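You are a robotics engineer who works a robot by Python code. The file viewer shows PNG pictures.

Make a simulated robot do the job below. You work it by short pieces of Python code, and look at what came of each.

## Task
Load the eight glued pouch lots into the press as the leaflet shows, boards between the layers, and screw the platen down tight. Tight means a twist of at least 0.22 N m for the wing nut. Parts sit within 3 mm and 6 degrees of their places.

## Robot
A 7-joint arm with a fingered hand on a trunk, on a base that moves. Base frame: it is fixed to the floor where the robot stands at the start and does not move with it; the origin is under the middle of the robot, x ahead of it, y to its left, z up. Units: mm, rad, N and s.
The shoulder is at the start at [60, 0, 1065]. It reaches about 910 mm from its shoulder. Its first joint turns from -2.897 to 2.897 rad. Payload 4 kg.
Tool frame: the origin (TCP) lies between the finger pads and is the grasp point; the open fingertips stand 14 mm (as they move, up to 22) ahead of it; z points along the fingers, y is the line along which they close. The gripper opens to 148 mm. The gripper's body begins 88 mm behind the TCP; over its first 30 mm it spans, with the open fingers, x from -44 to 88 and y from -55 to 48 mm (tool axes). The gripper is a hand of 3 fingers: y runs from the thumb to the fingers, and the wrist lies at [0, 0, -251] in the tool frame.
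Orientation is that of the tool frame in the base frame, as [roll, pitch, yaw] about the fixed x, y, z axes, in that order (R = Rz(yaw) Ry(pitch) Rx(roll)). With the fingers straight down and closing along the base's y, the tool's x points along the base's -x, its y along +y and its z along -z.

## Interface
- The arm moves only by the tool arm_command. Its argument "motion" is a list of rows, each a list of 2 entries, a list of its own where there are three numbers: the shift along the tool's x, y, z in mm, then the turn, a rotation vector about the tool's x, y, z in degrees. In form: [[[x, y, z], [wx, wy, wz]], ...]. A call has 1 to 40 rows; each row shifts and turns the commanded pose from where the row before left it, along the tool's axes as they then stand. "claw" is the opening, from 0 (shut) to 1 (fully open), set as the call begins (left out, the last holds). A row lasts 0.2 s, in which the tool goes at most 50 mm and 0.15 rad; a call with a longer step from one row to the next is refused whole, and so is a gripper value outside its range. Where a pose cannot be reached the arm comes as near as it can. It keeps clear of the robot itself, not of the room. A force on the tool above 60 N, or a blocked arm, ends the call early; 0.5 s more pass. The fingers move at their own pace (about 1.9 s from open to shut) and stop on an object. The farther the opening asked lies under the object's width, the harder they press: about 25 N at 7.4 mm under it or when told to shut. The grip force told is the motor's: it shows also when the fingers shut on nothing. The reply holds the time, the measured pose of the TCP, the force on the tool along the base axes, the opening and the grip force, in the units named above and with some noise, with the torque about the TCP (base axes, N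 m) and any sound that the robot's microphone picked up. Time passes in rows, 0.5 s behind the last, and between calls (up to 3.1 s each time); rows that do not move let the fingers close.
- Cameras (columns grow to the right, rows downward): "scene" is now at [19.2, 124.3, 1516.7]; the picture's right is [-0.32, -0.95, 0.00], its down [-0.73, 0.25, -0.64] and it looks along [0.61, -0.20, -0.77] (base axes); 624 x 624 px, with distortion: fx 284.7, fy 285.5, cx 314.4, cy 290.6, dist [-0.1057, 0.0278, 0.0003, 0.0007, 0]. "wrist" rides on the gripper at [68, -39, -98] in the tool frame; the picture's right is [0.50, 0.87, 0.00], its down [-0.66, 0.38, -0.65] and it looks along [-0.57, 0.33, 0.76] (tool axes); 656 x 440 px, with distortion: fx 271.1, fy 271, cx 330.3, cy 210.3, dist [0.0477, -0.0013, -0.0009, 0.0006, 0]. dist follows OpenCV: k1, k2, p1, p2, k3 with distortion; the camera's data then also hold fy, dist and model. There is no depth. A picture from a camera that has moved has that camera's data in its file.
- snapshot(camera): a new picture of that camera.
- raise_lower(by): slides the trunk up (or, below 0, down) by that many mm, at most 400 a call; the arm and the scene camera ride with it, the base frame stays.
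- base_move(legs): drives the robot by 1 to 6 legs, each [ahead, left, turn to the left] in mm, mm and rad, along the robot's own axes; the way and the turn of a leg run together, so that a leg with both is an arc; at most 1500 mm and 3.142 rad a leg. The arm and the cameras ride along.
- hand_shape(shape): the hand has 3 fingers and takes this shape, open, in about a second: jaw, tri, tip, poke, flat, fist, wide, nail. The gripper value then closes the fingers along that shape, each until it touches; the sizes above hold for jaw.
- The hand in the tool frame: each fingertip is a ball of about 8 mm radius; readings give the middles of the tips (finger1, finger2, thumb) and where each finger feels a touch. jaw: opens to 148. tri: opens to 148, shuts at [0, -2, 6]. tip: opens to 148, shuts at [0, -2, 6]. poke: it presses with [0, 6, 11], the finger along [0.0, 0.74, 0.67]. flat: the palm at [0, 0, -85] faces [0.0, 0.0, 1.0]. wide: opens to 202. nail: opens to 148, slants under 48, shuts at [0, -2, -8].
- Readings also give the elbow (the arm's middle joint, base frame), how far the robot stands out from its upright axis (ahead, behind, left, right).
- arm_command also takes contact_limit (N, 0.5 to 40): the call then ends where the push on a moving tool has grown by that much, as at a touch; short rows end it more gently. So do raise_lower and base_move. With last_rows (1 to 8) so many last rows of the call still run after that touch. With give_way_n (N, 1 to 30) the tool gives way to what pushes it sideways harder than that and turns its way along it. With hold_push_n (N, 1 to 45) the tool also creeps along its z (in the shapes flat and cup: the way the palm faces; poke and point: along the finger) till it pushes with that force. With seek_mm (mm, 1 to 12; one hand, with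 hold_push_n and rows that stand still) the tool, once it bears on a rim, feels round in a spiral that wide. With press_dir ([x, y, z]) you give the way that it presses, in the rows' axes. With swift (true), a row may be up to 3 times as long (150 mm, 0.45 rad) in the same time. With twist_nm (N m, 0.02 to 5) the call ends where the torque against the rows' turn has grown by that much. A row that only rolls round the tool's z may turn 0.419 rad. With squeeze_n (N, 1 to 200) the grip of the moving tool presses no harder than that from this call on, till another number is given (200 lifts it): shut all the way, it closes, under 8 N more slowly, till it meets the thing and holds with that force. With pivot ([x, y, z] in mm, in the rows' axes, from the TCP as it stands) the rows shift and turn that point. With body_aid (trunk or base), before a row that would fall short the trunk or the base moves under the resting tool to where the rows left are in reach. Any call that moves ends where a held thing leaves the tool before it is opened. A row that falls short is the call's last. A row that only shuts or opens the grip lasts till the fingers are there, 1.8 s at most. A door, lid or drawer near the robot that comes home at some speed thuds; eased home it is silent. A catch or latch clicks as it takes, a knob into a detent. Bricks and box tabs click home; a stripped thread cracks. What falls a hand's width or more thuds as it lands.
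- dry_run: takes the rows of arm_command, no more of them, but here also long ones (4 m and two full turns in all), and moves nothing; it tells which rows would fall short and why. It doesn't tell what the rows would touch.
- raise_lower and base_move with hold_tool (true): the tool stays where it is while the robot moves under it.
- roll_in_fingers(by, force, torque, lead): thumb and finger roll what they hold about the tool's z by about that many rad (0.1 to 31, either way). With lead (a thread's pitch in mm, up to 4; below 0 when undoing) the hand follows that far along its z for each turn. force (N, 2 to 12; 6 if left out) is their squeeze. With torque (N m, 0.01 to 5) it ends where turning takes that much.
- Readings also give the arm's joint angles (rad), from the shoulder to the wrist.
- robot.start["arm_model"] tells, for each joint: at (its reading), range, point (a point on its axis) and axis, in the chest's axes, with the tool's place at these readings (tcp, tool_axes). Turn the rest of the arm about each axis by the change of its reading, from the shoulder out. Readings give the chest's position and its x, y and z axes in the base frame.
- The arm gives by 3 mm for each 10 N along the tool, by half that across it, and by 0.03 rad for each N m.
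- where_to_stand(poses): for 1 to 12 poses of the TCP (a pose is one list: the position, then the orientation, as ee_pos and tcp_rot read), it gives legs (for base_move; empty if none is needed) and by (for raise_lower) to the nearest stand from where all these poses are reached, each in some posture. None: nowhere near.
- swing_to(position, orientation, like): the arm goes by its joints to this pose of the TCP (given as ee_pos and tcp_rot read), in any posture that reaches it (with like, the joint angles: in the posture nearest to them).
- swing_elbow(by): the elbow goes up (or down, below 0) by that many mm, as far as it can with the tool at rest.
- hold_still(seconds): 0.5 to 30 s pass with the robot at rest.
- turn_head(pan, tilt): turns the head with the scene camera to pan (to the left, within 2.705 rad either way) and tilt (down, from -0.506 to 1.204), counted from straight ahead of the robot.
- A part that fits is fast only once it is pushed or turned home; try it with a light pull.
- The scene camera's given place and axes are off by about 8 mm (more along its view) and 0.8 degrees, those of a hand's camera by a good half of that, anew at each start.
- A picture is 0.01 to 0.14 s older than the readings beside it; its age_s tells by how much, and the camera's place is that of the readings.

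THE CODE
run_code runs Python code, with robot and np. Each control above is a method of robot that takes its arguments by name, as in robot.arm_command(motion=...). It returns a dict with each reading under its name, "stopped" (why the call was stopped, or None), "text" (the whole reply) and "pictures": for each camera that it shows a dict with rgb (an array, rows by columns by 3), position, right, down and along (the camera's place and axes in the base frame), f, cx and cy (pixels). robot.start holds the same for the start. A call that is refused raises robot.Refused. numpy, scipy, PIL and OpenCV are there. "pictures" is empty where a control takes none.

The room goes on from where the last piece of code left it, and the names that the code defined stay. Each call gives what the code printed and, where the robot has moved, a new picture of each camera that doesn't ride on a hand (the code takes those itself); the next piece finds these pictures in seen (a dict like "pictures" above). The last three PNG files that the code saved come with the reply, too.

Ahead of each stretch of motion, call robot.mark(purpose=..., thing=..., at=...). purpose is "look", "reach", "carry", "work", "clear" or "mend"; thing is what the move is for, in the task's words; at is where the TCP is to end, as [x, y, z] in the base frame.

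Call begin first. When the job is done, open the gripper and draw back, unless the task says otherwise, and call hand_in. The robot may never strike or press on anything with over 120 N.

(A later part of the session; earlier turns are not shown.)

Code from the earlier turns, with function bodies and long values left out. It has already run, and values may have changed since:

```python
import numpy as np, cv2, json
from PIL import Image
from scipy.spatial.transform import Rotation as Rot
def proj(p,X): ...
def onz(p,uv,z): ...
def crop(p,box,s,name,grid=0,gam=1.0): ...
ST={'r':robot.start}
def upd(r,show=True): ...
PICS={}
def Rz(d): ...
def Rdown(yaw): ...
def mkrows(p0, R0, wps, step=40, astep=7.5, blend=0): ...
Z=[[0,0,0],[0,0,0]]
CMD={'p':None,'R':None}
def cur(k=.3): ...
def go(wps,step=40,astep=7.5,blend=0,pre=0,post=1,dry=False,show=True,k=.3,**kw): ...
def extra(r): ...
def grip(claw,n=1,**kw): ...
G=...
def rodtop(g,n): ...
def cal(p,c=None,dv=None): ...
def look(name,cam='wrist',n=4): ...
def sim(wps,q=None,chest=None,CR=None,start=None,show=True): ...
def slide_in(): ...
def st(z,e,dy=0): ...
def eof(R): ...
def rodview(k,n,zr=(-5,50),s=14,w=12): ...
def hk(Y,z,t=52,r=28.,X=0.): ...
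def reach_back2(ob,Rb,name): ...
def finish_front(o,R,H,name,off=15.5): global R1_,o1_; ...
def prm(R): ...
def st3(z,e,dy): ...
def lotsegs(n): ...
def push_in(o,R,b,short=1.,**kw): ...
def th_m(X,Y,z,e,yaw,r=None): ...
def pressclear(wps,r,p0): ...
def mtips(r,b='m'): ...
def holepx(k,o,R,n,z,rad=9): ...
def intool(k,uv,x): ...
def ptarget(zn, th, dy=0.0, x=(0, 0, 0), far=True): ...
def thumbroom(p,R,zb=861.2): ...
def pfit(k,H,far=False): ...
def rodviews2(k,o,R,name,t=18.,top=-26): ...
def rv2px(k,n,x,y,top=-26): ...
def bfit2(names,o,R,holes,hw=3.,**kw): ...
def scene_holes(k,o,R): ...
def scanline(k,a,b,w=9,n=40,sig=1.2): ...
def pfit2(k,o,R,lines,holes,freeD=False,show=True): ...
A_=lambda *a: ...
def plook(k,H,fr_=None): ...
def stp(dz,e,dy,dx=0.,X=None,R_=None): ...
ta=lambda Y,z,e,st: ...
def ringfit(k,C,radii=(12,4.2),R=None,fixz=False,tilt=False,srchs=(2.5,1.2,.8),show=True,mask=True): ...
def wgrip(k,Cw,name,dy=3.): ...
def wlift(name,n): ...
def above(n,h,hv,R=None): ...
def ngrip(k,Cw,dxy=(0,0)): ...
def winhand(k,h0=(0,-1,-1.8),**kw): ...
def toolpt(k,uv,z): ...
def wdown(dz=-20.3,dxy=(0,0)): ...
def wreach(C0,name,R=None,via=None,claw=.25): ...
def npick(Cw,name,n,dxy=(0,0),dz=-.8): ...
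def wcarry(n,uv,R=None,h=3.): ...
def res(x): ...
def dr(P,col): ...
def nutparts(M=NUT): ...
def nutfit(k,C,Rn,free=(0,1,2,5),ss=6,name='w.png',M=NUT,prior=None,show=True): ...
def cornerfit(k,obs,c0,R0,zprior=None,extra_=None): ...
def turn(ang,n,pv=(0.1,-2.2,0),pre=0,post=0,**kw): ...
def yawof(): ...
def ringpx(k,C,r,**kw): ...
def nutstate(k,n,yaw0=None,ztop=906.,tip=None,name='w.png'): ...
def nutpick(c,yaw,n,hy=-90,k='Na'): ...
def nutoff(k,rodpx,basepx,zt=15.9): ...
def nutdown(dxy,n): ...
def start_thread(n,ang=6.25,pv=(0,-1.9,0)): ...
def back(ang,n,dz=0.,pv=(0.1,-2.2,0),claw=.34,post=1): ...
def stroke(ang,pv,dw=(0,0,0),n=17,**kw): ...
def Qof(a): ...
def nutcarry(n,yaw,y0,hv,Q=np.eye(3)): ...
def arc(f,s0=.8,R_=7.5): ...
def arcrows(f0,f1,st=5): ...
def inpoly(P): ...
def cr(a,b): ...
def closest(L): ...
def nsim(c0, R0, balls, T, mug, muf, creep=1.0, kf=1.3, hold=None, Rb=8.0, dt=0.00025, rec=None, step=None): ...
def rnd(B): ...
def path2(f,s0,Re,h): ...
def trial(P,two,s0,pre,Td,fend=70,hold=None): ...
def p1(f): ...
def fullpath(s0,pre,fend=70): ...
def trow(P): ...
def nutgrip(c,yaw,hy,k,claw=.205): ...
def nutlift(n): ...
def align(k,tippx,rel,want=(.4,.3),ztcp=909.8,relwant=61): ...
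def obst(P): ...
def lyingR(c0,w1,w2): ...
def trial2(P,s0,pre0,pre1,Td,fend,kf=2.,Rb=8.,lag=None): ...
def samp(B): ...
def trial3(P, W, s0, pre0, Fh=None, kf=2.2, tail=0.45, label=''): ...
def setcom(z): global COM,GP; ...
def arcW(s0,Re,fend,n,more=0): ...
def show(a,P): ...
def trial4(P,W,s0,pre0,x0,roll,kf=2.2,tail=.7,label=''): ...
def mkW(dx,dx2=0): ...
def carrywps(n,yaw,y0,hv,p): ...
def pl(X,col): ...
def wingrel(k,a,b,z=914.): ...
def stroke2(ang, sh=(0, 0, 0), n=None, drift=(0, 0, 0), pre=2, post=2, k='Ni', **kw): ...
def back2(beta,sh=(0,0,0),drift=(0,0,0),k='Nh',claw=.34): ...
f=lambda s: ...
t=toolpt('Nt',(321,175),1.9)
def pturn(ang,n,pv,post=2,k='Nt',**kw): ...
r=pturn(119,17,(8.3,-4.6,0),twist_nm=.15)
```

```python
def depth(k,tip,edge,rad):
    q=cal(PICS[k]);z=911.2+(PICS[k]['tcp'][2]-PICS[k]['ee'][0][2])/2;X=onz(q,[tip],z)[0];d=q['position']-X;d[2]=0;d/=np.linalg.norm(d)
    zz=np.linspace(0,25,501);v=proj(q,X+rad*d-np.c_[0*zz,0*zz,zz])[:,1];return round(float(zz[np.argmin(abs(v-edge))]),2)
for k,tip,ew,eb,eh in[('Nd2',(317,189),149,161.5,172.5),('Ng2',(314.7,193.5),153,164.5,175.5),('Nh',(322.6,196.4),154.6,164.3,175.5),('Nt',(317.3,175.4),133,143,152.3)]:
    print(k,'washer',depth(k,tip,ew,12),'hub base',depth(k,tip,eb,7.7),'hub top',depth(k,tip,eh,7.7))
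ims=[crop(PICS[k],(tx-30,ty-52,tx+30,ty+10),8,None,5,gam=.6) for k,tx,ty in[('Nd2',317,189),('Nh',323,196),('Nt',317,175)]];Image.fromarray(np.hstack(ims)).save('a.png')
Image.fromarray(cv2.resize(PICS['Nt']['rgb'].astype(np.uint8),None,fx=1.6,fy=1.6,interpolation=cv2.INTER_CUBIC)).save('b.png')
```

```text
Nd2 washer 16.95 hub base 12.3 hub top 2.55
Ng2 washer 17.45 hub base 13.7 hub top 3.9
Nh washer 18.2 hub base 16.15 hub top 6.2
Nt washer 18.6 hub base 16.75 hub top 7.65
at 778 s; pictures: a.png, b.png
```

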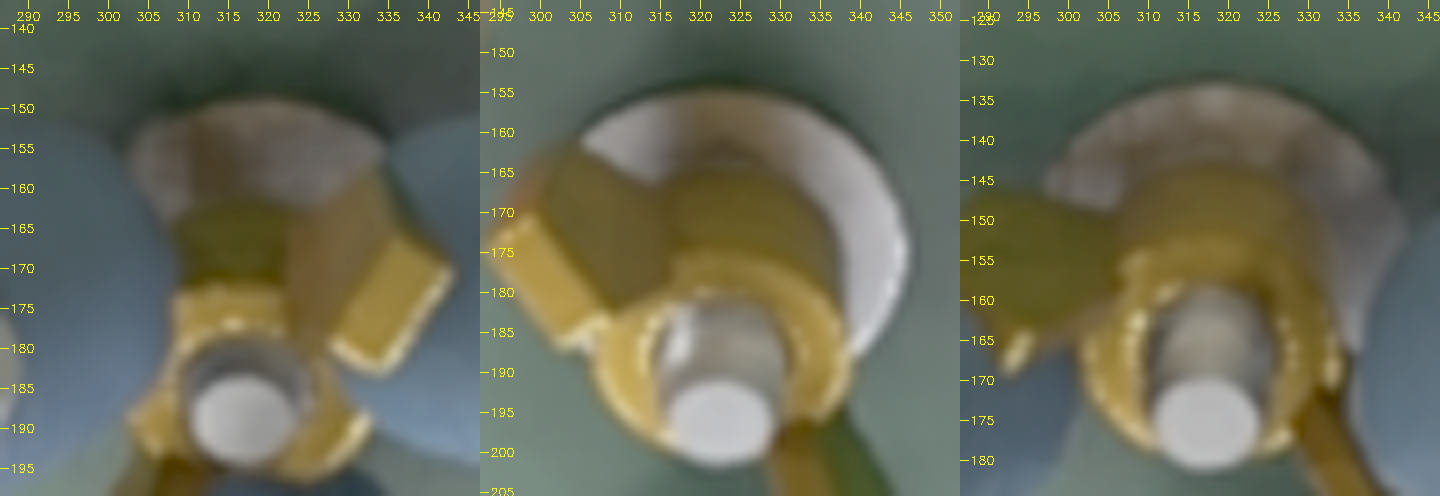

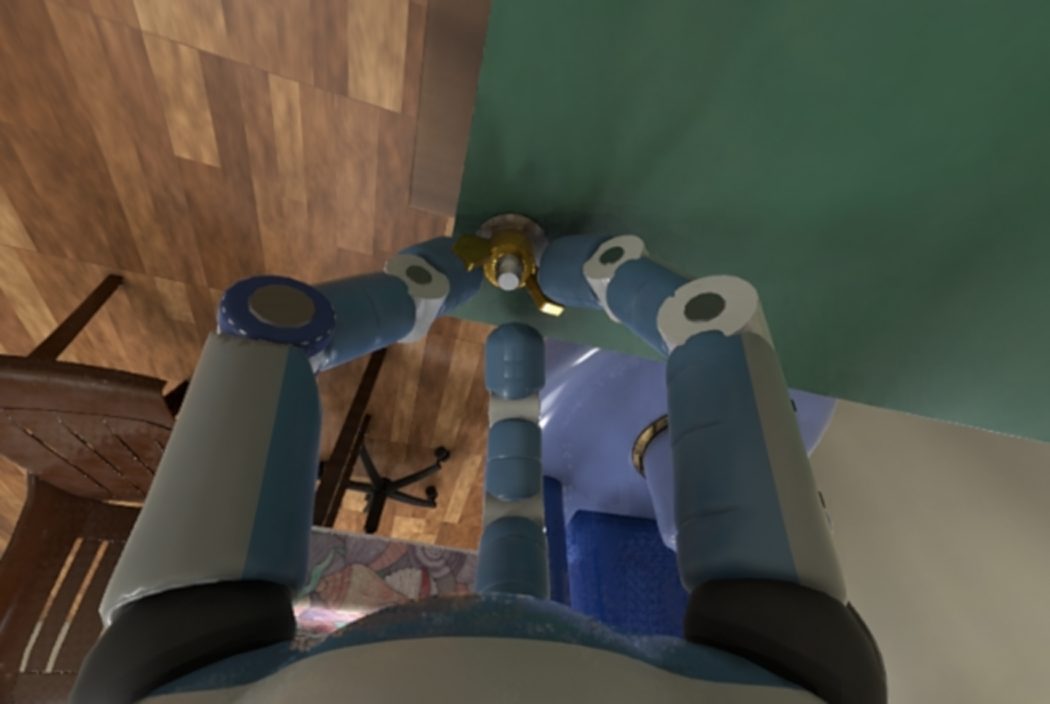

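```python
t=toolpt('Nt',(317.3,175.4),2.7);w=toolpt('Nt',(344.5,192.7),.8);wa=np.degrees(np.arctan2(*(w-t)[1::-1]));print(t,w,wa)
def backrows(beta):
    n=int(np.ceil(beta/23.9));return [[[0,0,0],[0,0,-float(beta/n)]]]*n
for b in(372,378,384): print(b,robot.dry_run(motion=backrows(b))['text'][:150])
```

```text
[ 7.03 -5.71  2.7 ] [5.84 9.69 0.8 ] 94.4277518043941
372 every row is in reach
fingertips at the last pose, as now bent (base frame): [[539.0, 255.0, 908.0], [507.0, 257.0, 908.0], [525.0, 284.0, 908.0]]
378 every row is in reach
fingertips at the last pose, as now bent (base frame): [[540.0, 257.0, 908.0], [508.0, 255.0, 908.0], [523.0, 284.0, 908.0]]
384 would fall short: row 17 (row 17: joint 1, 7 at its end (1 is at the shoulder); short by 1.0 mm and 0.07 rad; another posture of the arm reaches the l
at 778 s; pictures: scene
```

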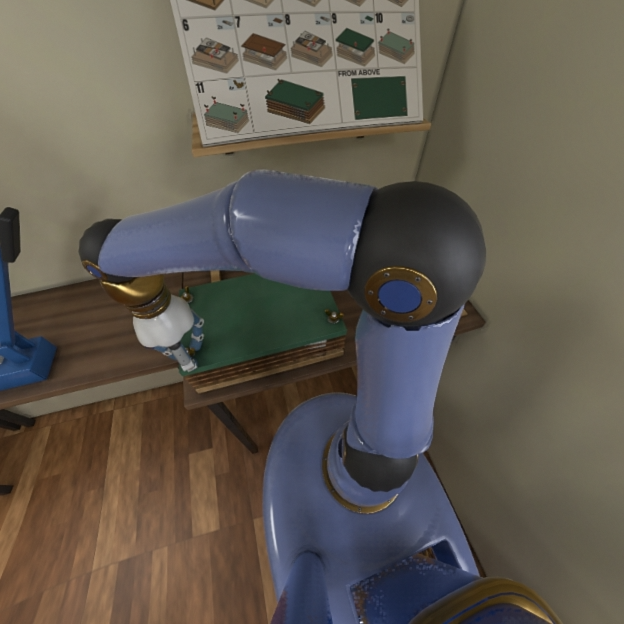

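```python
def pback(beta,pv,k='Nt',claw=.36):
    rows=[[[0,0,0],[0,0,-4.]],[[0,0,0],[0,0,-4.]]]+backrows(beta-8)+[Z]
    r=upd(robot.arm_command(motion=rows,pivot=[float(x) for x in pv],claw=claw));CMD['p']=None;extra(r);print(r['joint angles'],yawof(),r['fingertips'])
    look(k,n=10);crop(PICS[k],(270,125,370,235),8,'w.png',5,gam=.6);print(PICS[k]['tcp']);return r
r=pback(374,(7.6,-5.2,0))
```

```text
Traceback (most recent call last):
  File "code345", line 5, in <module>
    r=pback(374,(7.6,-5.2,0))
  File "code345", line 3, in pback
    r=upd(robot.arm_command(motion=rows,pivot=[float(x) for x in pv],claw=claw));CMD['p']=None;extra(r);print(r['joint angles'],yawof(),r['fingertips'])
          ~~~~~~~~~~~~~~~~~^^^^^^^^^^^^^^^^^^^^^^^^^^^^^^^^^^^^^^^^^^^^^^^^^^^^
Refused: row 3 steps farther than a row can; nothing moved
at 778 s; pictures: scene
```

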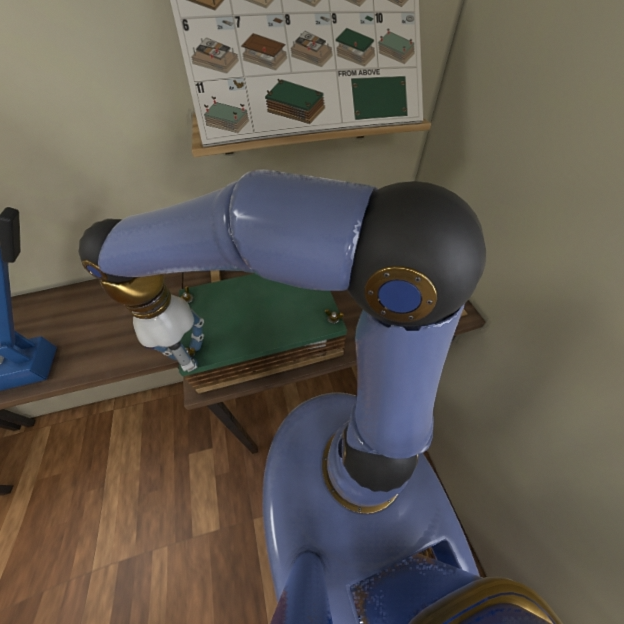

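```python
def pback(beta,sh=(0,0,0),k='Nt',claw=.43):
    rows=[[[0,0,0],[0,0,-2.]]]*3+backrows(beta-6)+[[[float(x) for x in sh],[0,0,0]]]+[Z]
    r=upd(robot.arm_command(motion=rows,claw=claw));CMD['p']=None;extra(r);print(r['joint angles'],yawof(),r['fingertips'])
    look(k,n=10);crop(PICS[k],(270,125,370,235),8,'w.png',5,gam=.6);print(PICS[k]['tcp']);return r
r=pback(374,(0,1.,0))
```

```text
pos [523.  262.9 914.8] rpy [-3.141, 0.006, -0.022] F [-0.2, -0.6, -1.4] T [0.04, 0.01, 0.0] w 63.5 g 0.1 stop None
  > joints allow a turn about the tool's z of: [6.283, 0.0]
[-2.841, -1.065, -1.176, 1.902, -0.953, 1.73, -2.932] -91.3 [[35.3, 19.6, 6.2], [-34.8, 20.2, 6.3], [-0.4, -40.8, 6.0]]
[523.74 263.83 914.85]
at 783 s; pictures: scene, w.png
```

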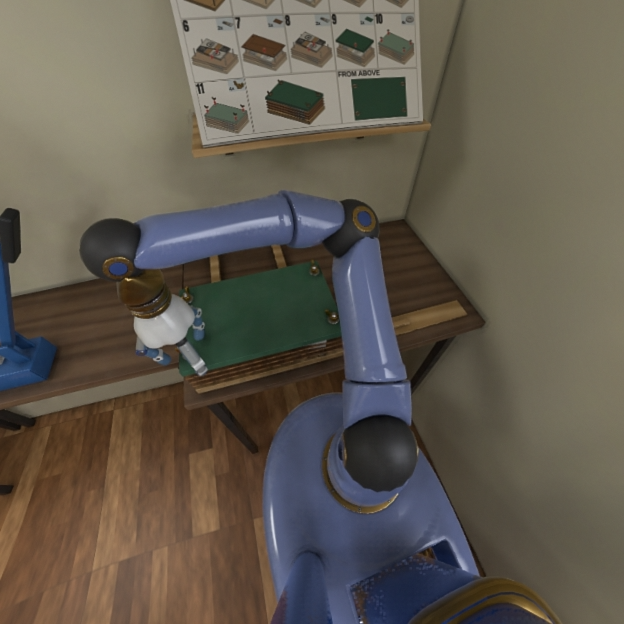

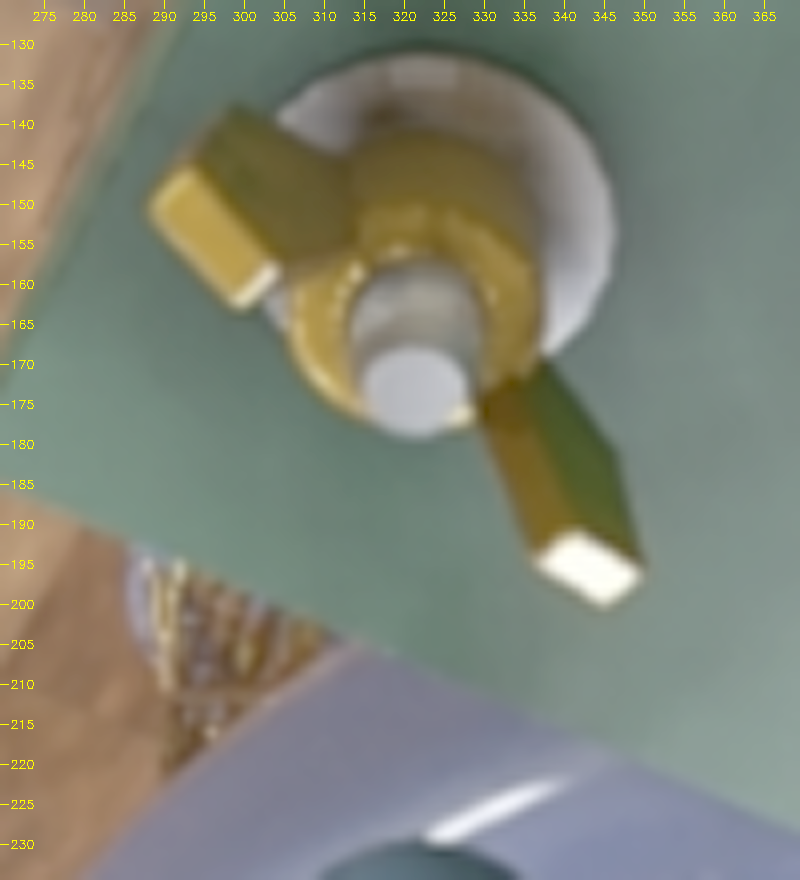

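```python
def pgeo(k,tip,wing):
    z=(PICS[k]['tcp'][2]+PICS[k]['ee'][0][2])/2;t=toolpt(k,tip,z-911.2);w=toolpt(k,wing,z-913.);wa=np.degrees(np.arctan2(*(w-t)[1::-1]));print('rod',t.round(2),'wing angle %.1f'%wa,'r %.1f'%np.linalg.norm((w-t)[:2]),'z',z);return t,wa,z
t,wa,z=pgeo('Nt',(321.3,173.4),(343,195.5))
PV=np.array([8.1,-4.7,0])
def pdrive(sh,ang,n,pre=2,post=2,k='Nt',claw=.145,pv=PV,**kw):
    rows=[[[float(x) for x in sh],[0,0,0]]]+[Z]*pre+[[[0,0,0],[0,0,float(ang/n)]]]*n+[Z]*post
    y0=yawof();r=upd(robot.arm_command(motion=rows,pivot=[float(x) for x in pv],claw=claw,**kw));CMD['p']=None;extra(r)
    R=Rot.from_euler('xyz',r['tcp_rot']).as_matrix();F=np.array(r.get('mean force') or r['wrist_force'],float)
    print('  tips',r['fingertips'],'q',r['joint angles'],'yaw',y0,'->',yawof(),'F tool',(R.T@F).round(1),'T about rod %.3f'%(r['wrist_torque'][2]-np.cross(R@np.r_[pv[:2],0]/1000,F)[2]))
    look(k,n=10);crop(PICS[k],(270,125,370,235),8,'w.png',5,gam=.6);print(PICS[k]['tcp']);return r
r=pdrive([t[0]-PV[0],t[1]-PV[1],z-913.3],294,35,twist_nm=.16)
```

```text
rod [ 8.36 -4.35  3.63] wing angle 108.7 r 15.6 z 914.8255732888472
pos [543.8 263.3 913.6] rpy [-3.136, -0.004, 2.236] F [2.3, -2.4, 0.1] T [0.0, 0.02, 0.18] w 21.3 g 0.5 stop stopped in row 32: the torque grew by the amount asked; the commanded pose is now the measured one
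  > touch: [[16.1, 10.8, 7.2], -, [4.3, -20.7, -1.6]]
  > joints allow a turn about the tool's z of: [2.618, -4.014]
  > stopped in row 32: the torque grew by the amount asked; the commanded pose is now the measured one
  tips [[22.1, 9.1, 6.9], [-15.1, 9.2, 5.3], [-0.2, -15.0, 5.7]] q [-2.742, -0.288, -1.782, 1.857, -0.295, 1.239, 0.384] yaw -91.3 -> 38.1 F tool [-3.3  0.3 -0.1] T about rod 0.167
[541.73 263.99 913.22]
at 791 s; pictures: scene, w.png
```

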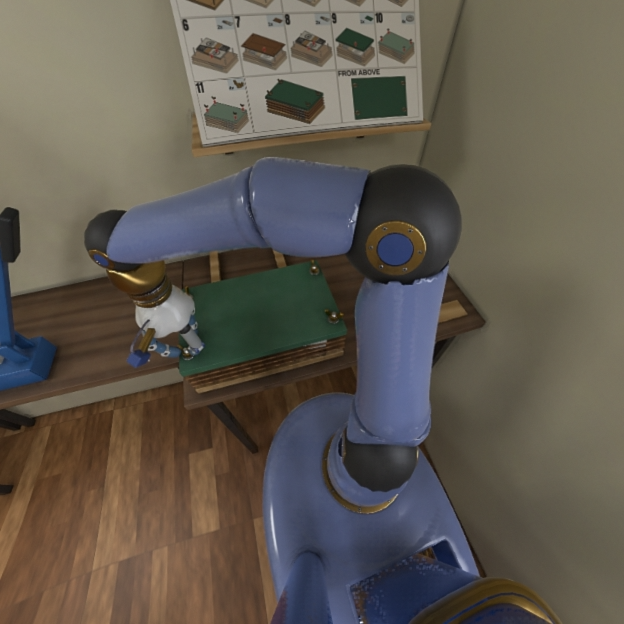

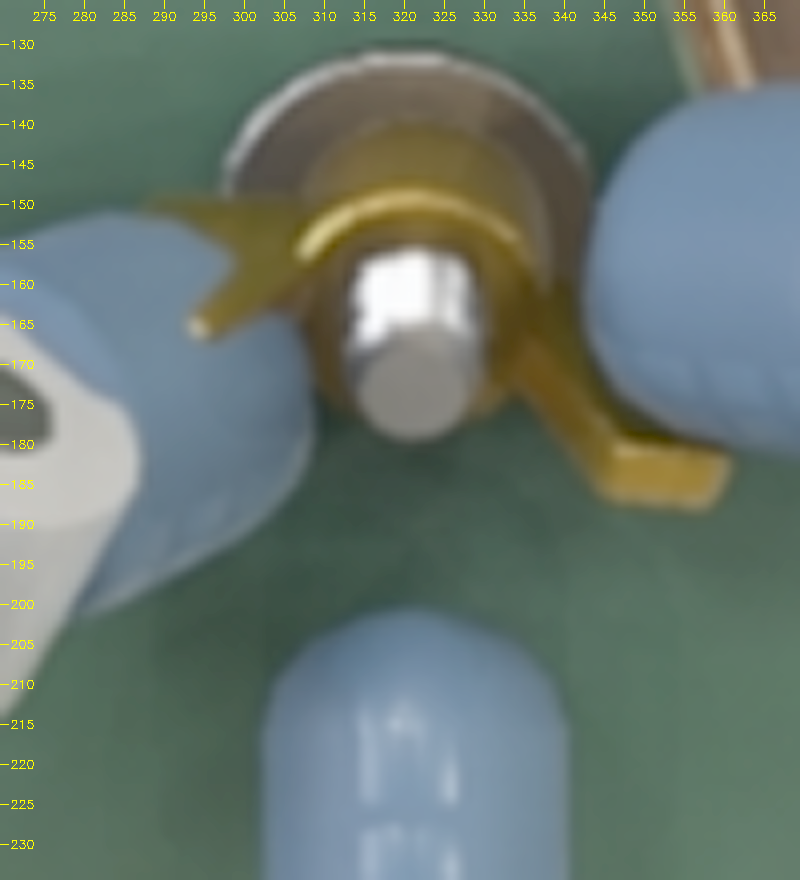

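```python
t,wa,z=pgeo('Nt',(321,173.5),(352.7,183.7))
def report(r,k='Nt',pv=PV):
    CMD['p']=None;extra(r)
    R=Rot.from_euler('xyz',r['tcp_rot']).as_matrix();F=np.array(r.get('mean force') or r['wrist_force'],float)
    print('  tips',r['fingertips'],'yaw',yawof(),'F tool',(R.T@F).round(1),'T about rod %.3f'%(r['wrist_torque'][2]-np.cross(R@np.r_[pv[:2],0]/1000,F)[2]))
    look(k,n=10);crop(PICS[k],(270,125,370,235),8,'w.png',5,gam=.6);print(PICS[k]['tcp'])
r=upd(robot.arm_command(motion=[Z]*3,claw=0,squeeze_n=8));report(r)
```

```text
rod [ 9.08 -4.85  2.21] wing angle 77.4 r 15.3 z 913.4088606458797
pos [542.2 262.9 912.5] rpy [-3.135, -0.002, 2.241] F [0.4, -1.8, -0.7] T [0.03, 0.04, 0.24] w 20.4 g 8.4 stop None
  > mean force: [1.34, -2.35, -0.1]
  > touch: [[15.2, 9.2, 6.4], -, [4.8, -18.1, -0.7]]
  > joints allow a turn about the tool's z of: [2.618, -4.014]
  tips [[19.7, 7.9, 6.1], [-6.0, 2.3, 1.0], [0.2, -13.2, 4.1]] yaw 38.4 F tool [-2.7 -0.4  0.1] T about rod 0.224
[542.32 263.34 911.28]
at 792 s; pictures: scene, w.png
```

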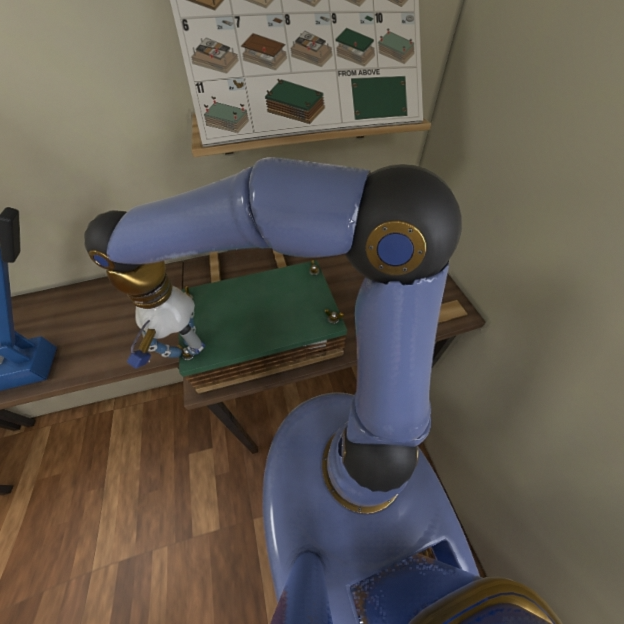

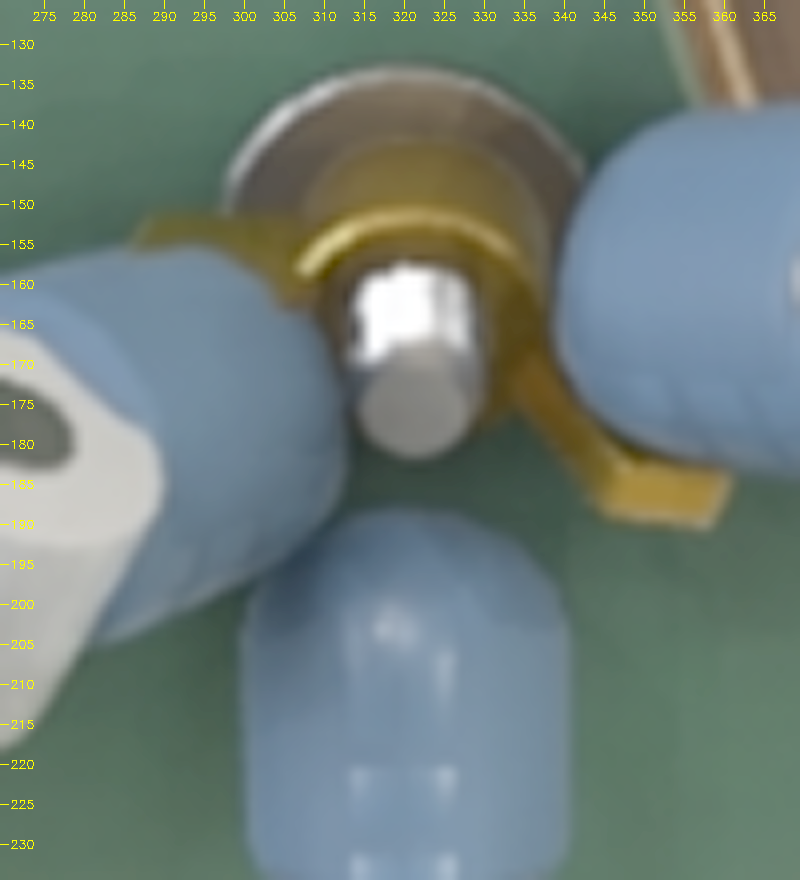

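```python
r=upd(robot.arm_command(motion=[[[0,0,0],[0,0,2.5]]]*5+[Z]*2,pivot=[8.3,-4.7,0],claw=0,squeeze_n=13,twist_nm=.12));report(r)
```

```text
pos [542.  261.6 913.4] rpy [-3.132, -0.005, 2.156] F [0.9, -2.4, 1.1] T [0.0, 0.09, 0.26] w 17.2 g 12.7 stop stopped in row 4: the torque grew by the amount asked; the commanded pose is now the measured one
  > touch: [[16.0, 7.2, 6.6], -, [3.9, -12.2, 2.2]]
  > joints allow a turn about the tool's z of: [2.618, -4.014]
  > stopped in row 4: the torque grew by the amount asked; the commanded pose is now the measured one
  tips [[21.2, 5.0, 6.6], [-1.6, 3.0, -0.6], [0.3, -9.3, 3.5]] yaw 33.5 F tool [-2.5 -0.6 -1.1] T about rod 0.244
[542.18 261.99 912.32]
at 794 s; pictures: scene, w.png
```

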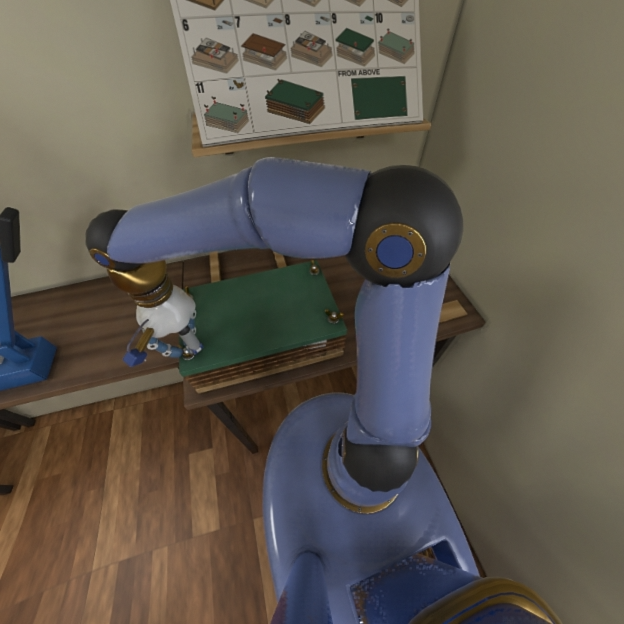

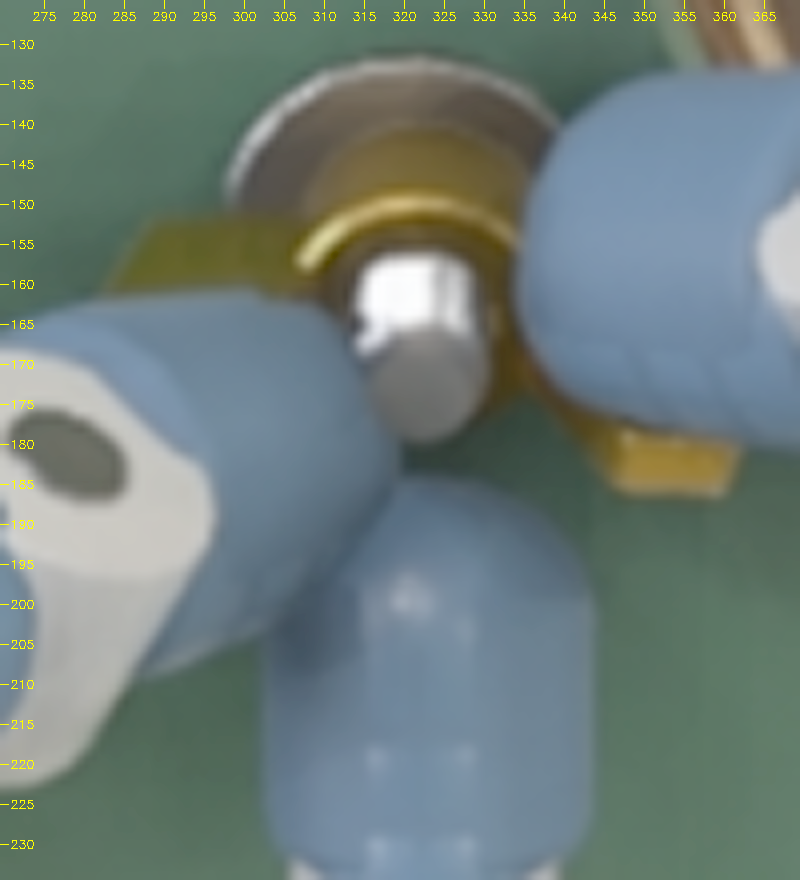

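```python
r=upd(robot.arm_command(motion=[[[0,0,0],[0,0,2.]]]*3+[Z]*2,pivot=[8.6,-4.6,0],twist_nm=.2));report(r)
t,wa,z=pgeo('Nt',(322.3,174.3),(354.3,182.3))
```

```text
pos [540.4 260.8 911.3] rpy [-3.131, -0.011, 2.061] F [1.7, -5.3, 1.5] T [0.09, 0.06, 0.45] w 17.1 g 13.4 stop None
  > mean force: [1.94, -4.66, 0.94]
  > touch: [[17.9, 6.0, 5.5], -, [4.1, -13.5, -0.2]]
  > joints allow a turn about the tool's z of: [2.443, -4.189]
  tips [[21.8, 4.3, 5.9], [-1.6, 3.0, -0.6], [0.1, -8.3, 2.3]] yaw 28.1 F tool [-5.  -0.5 -1. ] T about rod 0.422
[541.46 260.89 911.82]
rod [10.09 -4.68  0.36] wing angle 72.8 r 14.8 z 911.5580912130465
at 795 s; pictures: scene, w.png
```

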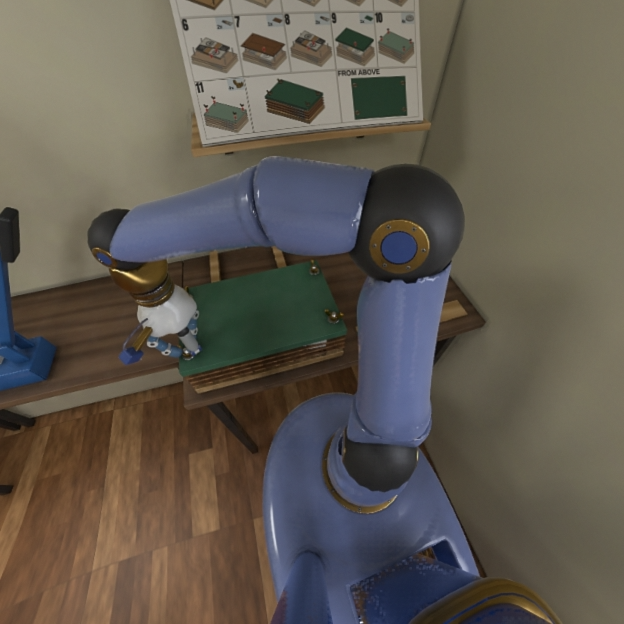

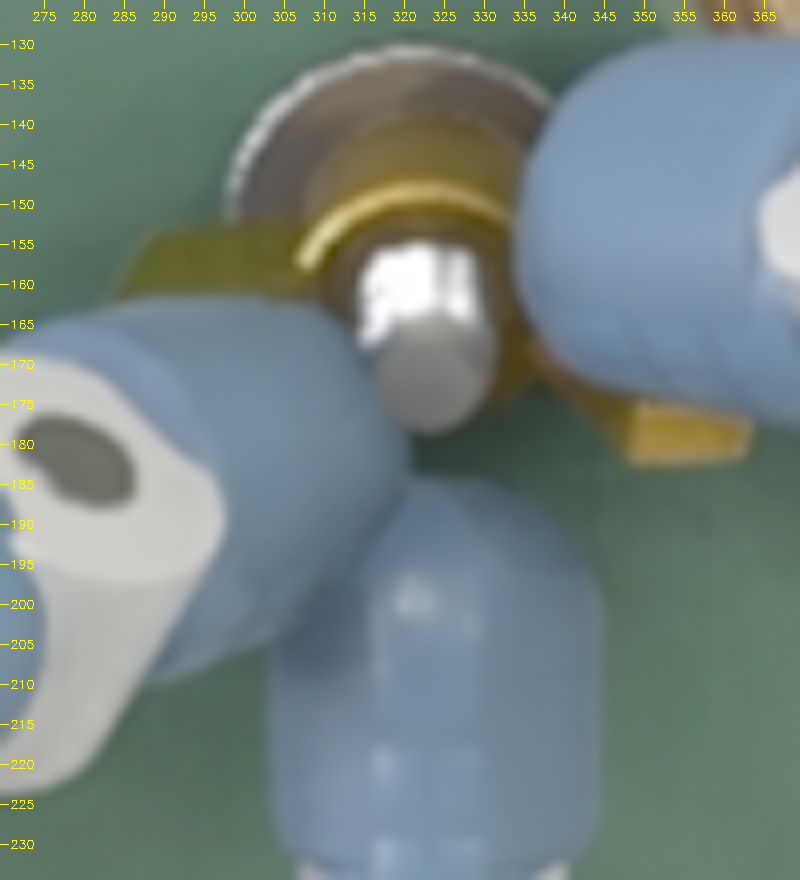

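```python
robot.mark(purpose='clear',thing='wing nut',at=[542,263,933])
r=upd(robot.arm_command(motion=[[[0,0,0],[0,0,-8.]],[[0,0,-2],[0,0,-8.]],[[0,0,-8],[0,0,-8.]],[[0,0,-11],[0,0,-4.]]],pivot=[8.6,-4.6,0],claw=.26));CMD['p']=None;extra(r);print(r['fingertips'],yawof())
look('FLdone',n=10);crop(PICS['FLdone'],(270,105,370,215),8,'w.png',5,gam=.6);print(PICS['FLdone']['tcp'])
def pairpose(n,yaw,z): 
    R=Rdown(yaw);return np.r_[rodtop(G,n)[:2],z]-R@PV,R
p,R=cur(0);y0=yawof()
P1,R1=pairpose('BR',191,934.)
wps=[((p+P1)/2+[0,0,8],Rdown((y0+191)/2)),(P1,R1)]
q1=sim(wps+[pairpose('BR',191-a,913.3) for a in range(0,361,45)])
```

```text
pos [543.6 265.8 933. ] rpy [-3.138, -0.01, 2.536] F [0.3, 0.4, 0.3] T [-0.01, 0.01, 0.02] w 37.9 g 0.0 stop None
  > joints allow a turn about the tool's z of: [2.967, -3.665]
[[24.1, 13.8, 5.7], [-20.7, 13.1, 4.9], [-0.4, -25.7, 5.8]] 55.3
[543.17 266.34 932.7 ]
[600. 121. 941.] clear 88 ledge err 0.2 q [-2.26 -0.83 -1.21  1.88 -0.76  1.61 -0.99] elbow [ 447. -163. 1154.]
[657. -24. 934.] clear 27 ledge err 0.1 q [-2.14 -1.23 -1.06  1.78 -1.09  1.96 -2.37] elbow [ 462. -245. 1047.]
[657. -24. 913.] clear 28 ledge err 0.2 q [-2.13 -1.26 -1.09  1.83 -1.12  1.93 -2.36] elbow [ 462. -251. 1036.]
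[664. -21. 913.] clear 22 ledge err 0.0 q [-2.08 -1.13 -1.19  1.8  -1.04  1.8  -1.65] elbow [ 445. -244. 1072.]
[670. -25. 913.] clear 15 ledge err 0.0 q [-2.04 -1.   -1.3   1.78 -0.95  1.68 -0.97] elbow [ 426. -232. 1108.]
[673. -31. 913.] clear 13 ledge err 0.0 q [-1.99 -0.85 -1.41  1.77 -0.83  1.56 -0.3 ] elbow [ 403. -212. 1144.]
[669. -38. 913.] clear 13 ledge err 0.0 q [-1.94 -0.67 -1.53  1.78 -0.68  1.43  0.34] elbow [ 378. -182. 1180.]
[663. -40. 913.] clear 16 ledge err 0.0 q [-1.91 -0.49 -1.66  1.8  -0.5   1.32  0.96] elbow [ 357. -140. 1212.]
[656. -37. 913.] clear 23 ledge err 0.0 q [-1.95 -0.31 -1.83  1.83 -0.32  1.25  1.59] elbow [ 343.  -92. 1234.]
[654. -30. 913.] clear 29 ledge err 0.0 q [-2.06 -0.22 -2.    1.84 -0.21  1.22  2.29] elbow [ 339.  -62. 1242.]
[657. -24. 913.] clear 29 ledge err 0.0 q [-2.49 -0.14 -2.49  1.83 -0.09  1.2   2.98] elbow [ 342.  -28. 1246.]
at 797 s; pictures: scene, w.png
```

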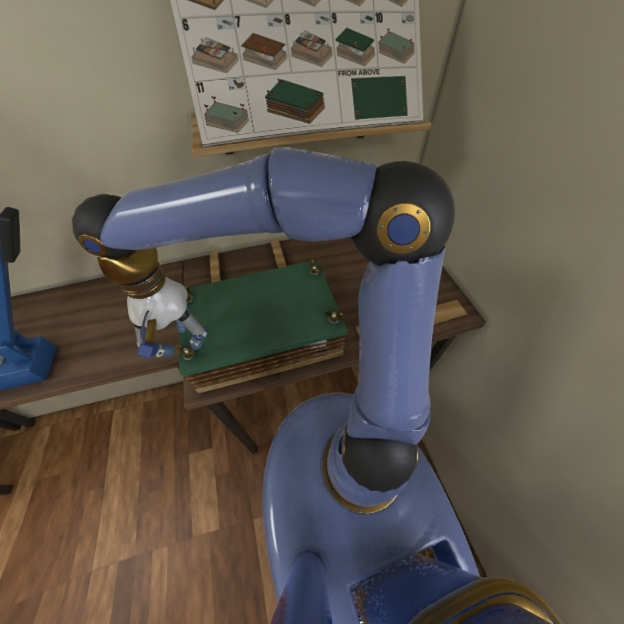

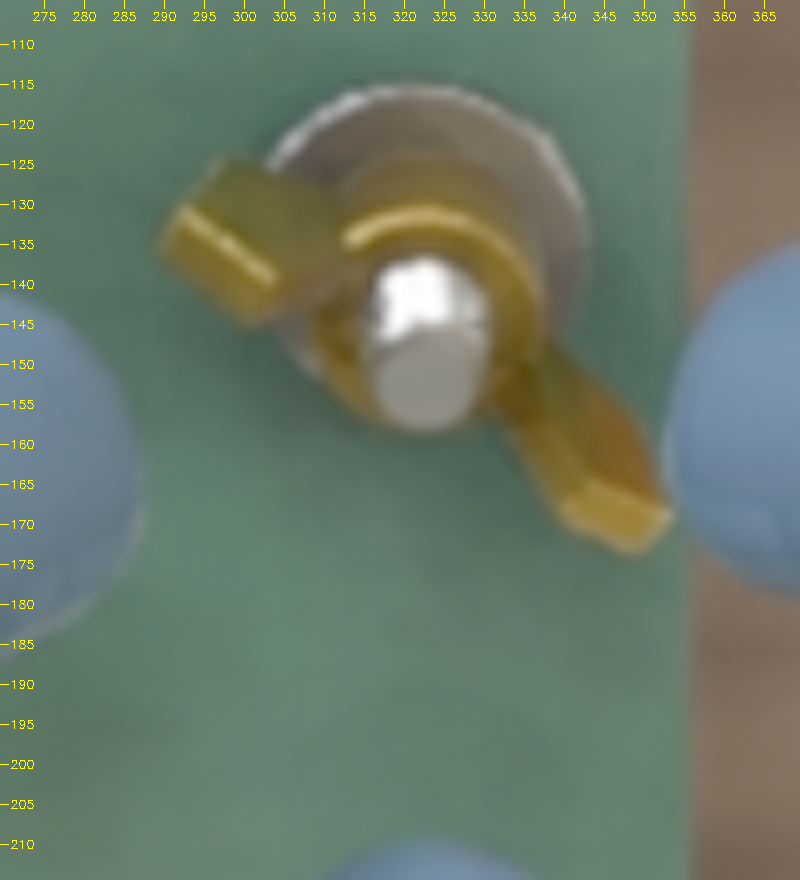

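```python
print(pgeo('FLdone',(322.3,152.6),(346.3,168.8)))
robot.mark(purpose='reach',thing='wing nut',at=pairpose('BR',191,913.5)[0].round(1).tolist())
r=go(wps,step=36,astep=8.4,blend=1,k=0,post=1)
look('Nt',n=10);crop(PICS['Nt'],(270,105,370,215),8,'w.png',5,gam=.6);print(PICS['Nt']['tcp'],r['joint angles'])
```

```text
rod [ 9.07 -4.61 21.65] wing angle 94.8 r 15.2 z 932.8489233582881
(array([ 9.07, -4.61, 21.65]), np.float64(94.80931208922715), np.float64(932.8489233582881))
pos [656.2 -24.5 936.2] rpy [-3.137, 0.0, -1.381] F [-0.4, -0.3, 0.1] T [-0.03, 0.03, -0.04] w 38.5 g 0.1 stop None
  true [656.51 -24.52 936.54] err [-0.63 -0.87  2.54] [ 0.08 -0.15 -0.2 ] rows 19
  > joints allow a turn about the tool's z of: [6.283, -0.524]
[656.51 -24.52 936.54] [-2.03, -1.025, -1.201, 1.777, -0.949, 1.766, -2.498]
at 801 s; pictures: scene, w.png
```

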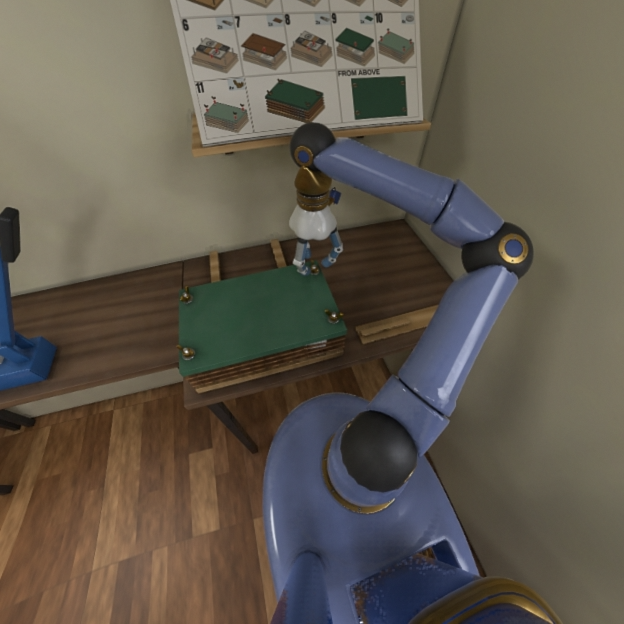

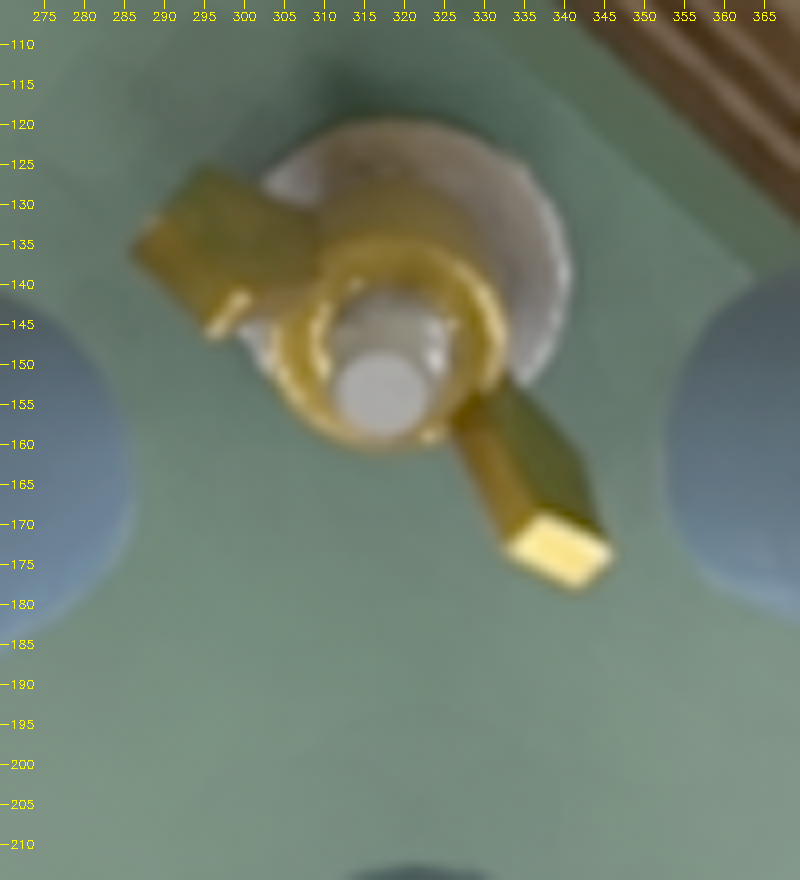

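```python
t,wa,z=pgeo('Nt',(317,153.6),(339.3,173.3))
print('FL hub top',depth('FLdone',(322.3,152.6),131,7.7),'washer',depth('FLdone',(322.3,152.6),115.2,12),'BR hub top',depth('Nt',(317,153.6),134,7.7),'washer',depth('Nt',(317,153.6),119.4,12))
def pdown(t,wa,z,want=109.,zt=914.,k='Nt'):
    a=wa-want;sh=np.r_[t[:2]-(Rz(a)@PV)[:2],0];d=z-zt
    rows=mkrows(np.zeros(3),np.eye(3),[(sh+[0,0,d*.45],Rz(a),12),(sh+[0,0,d*.85],None,12),(sh+[0,0,d],None)],12,8.4)
    r=upd(robot.arm_command(motion=rows+[Z]));CMD['p']=None;extra(r);print(r['fingertips'],r.get('touch'),yawof())
    look(k,n=10);crop(PICS[k],(270,125,370,235),8,'w.png',5,gam=.6);print(PICS[k]['tcp']);return r
r=pdown(t,wa,z)
```

```text
rod [ 5.42 -5.89 25.17] wing angle 103.4 r 16.3 z 936.3711243958234
FL hub top 8.6 washer 18.55 BR hub top 6.95 washer 15.5
pos [657.4 -23.7 912.9] rpy [-3.141, -0.006, -1.283] F [-0.7, 0.0, 0.1] T [0.01, 0.0, 0.02] w 38.5 g 0.1 stop None
  > joints allow a turn about the tool's z of: [6.283, -0.524]
[[23.7, 13.0, 6.6], [-23.4, 12.2, 6.1], [0.5, -27.1, 6.2]] None -163.5
[657.46 -23.03 913.25]
at 802 s; pictures: scene, w.png
```

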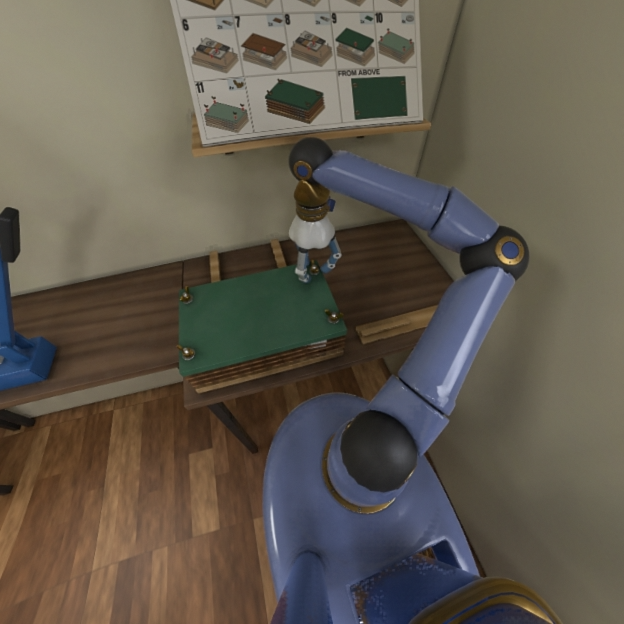

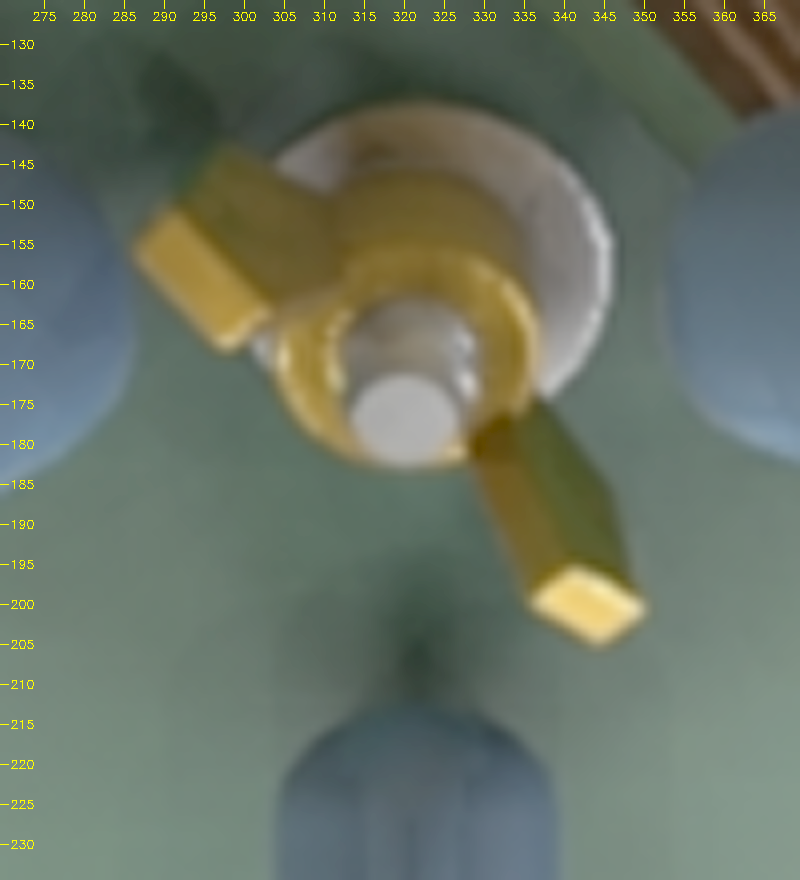

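```python
t,wa,z=pgeo('Nt',(320,177),(343,200.2));print(depth('Nt',(320,177),155,7.7),depth('Nt',(320,177),137.3,12))
robot.mark(purpose='work',thing='wing nut',at=pairpose('BR',-118,913.5)[0].round(1).tolist())
r=pdrive([t[0]-PV[0],t[1]-PV[1],z-913.6],38*8.5,38,pre=1,post=0,twist_nm=.16)
```

```text
rod [ 7.37 -4.45  1.87] wing angle 108.9 r 16.5 z 913.0738644589956
6.55 15.65
pos [653.9 -27.8 914.5] rpy [3.141, 0.001, -0.637] F [0.4, 1.6, -0.3] T [0.0, -0.03, 0.14] w 18.7 g 0.5 stop None
  > touch: [[14.5, 8.9, 6.9], -, [6.3, -20.2, 0.5]]
  > joints allow a turn about the tool's z of: [0.698, -6.109]
  tips [[19.9, 7.9, 6.9], [-14.9, 9.1, 6.0], [-0.2, -17.7, 5.8]] q [-2.185, -0.171, -2.159, 1.836, -0.152, 1.215, 2.279] yaw -163.5 -> -126.5 F tool [-0.6 -1.5  0.3] T about rod 0.125
[651.88 -28.95 913.59]
at 811 s; pictures: scene, w.png
```

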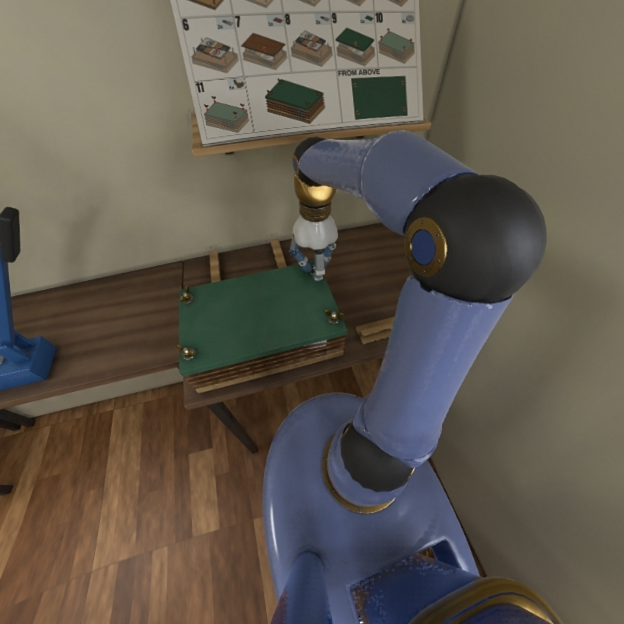

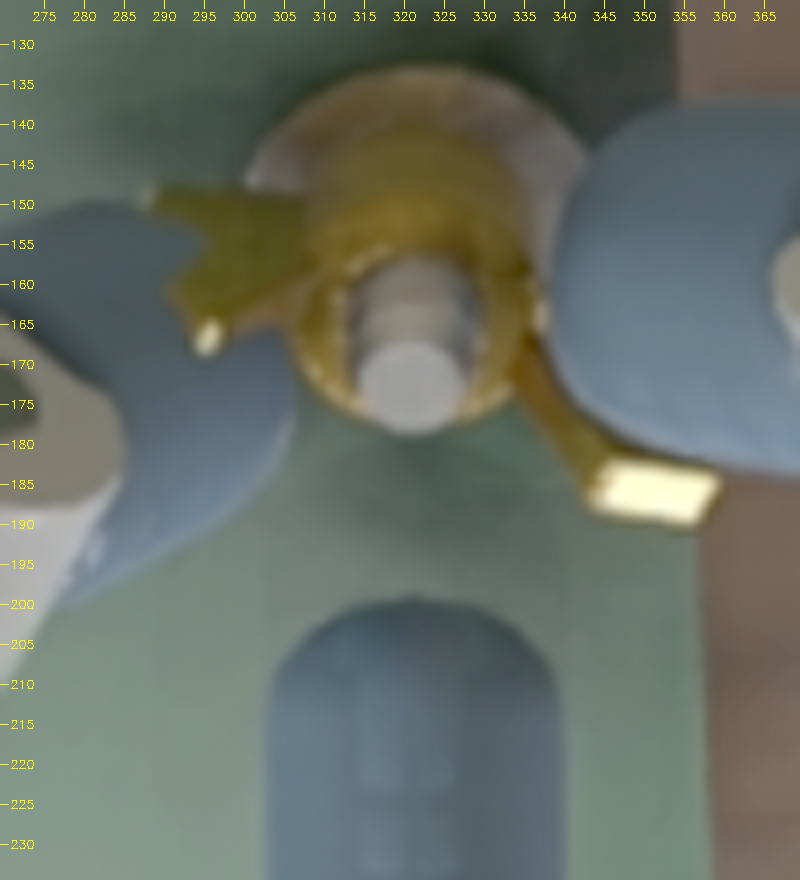

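```python
t,wa,z=pgeo('Nt',(321,173),(351,186));print(depth('Nt',(321,173),149.7,7.7),depth('Nt',(321,173),132.8,12))
r=upd(robot.arm_command(motion=[[[0,0,0],[0,0,3.5]]]*4+[Z],pivot=PV.tolist(),twist_nm=.08));report(r)
```

```text
rod [ 8.95 -4.8   2.85] wing angle 83.9 r 15.3 z 914.0451501959485
7.7 16.05
pos [653.3 -25.8 913.7] rpy [-3.141, -0.001, -0.88] F [0.5, 2.2, 0.4] T [0.01, -0.04, 0.13] w 18.8 g 0.3 stop None
  > touch: [[13.6, 7.4, 7.1], -, [6.2, -20.7, 1.3]]
  > joints allow a turn about the tool's z of: [0.524, -6.283]
  tips [[19.9, 7.2, 7.4], [-14.9, 9.1, 6.0], [-0.2, -17.7, 5.8]] yaw -140.4 F tool [-1.4 -1.8 -0.4] T about rod 0.109
[653.84 -25.58 914.16]
at 812 s; pictures: scene, w.png
```

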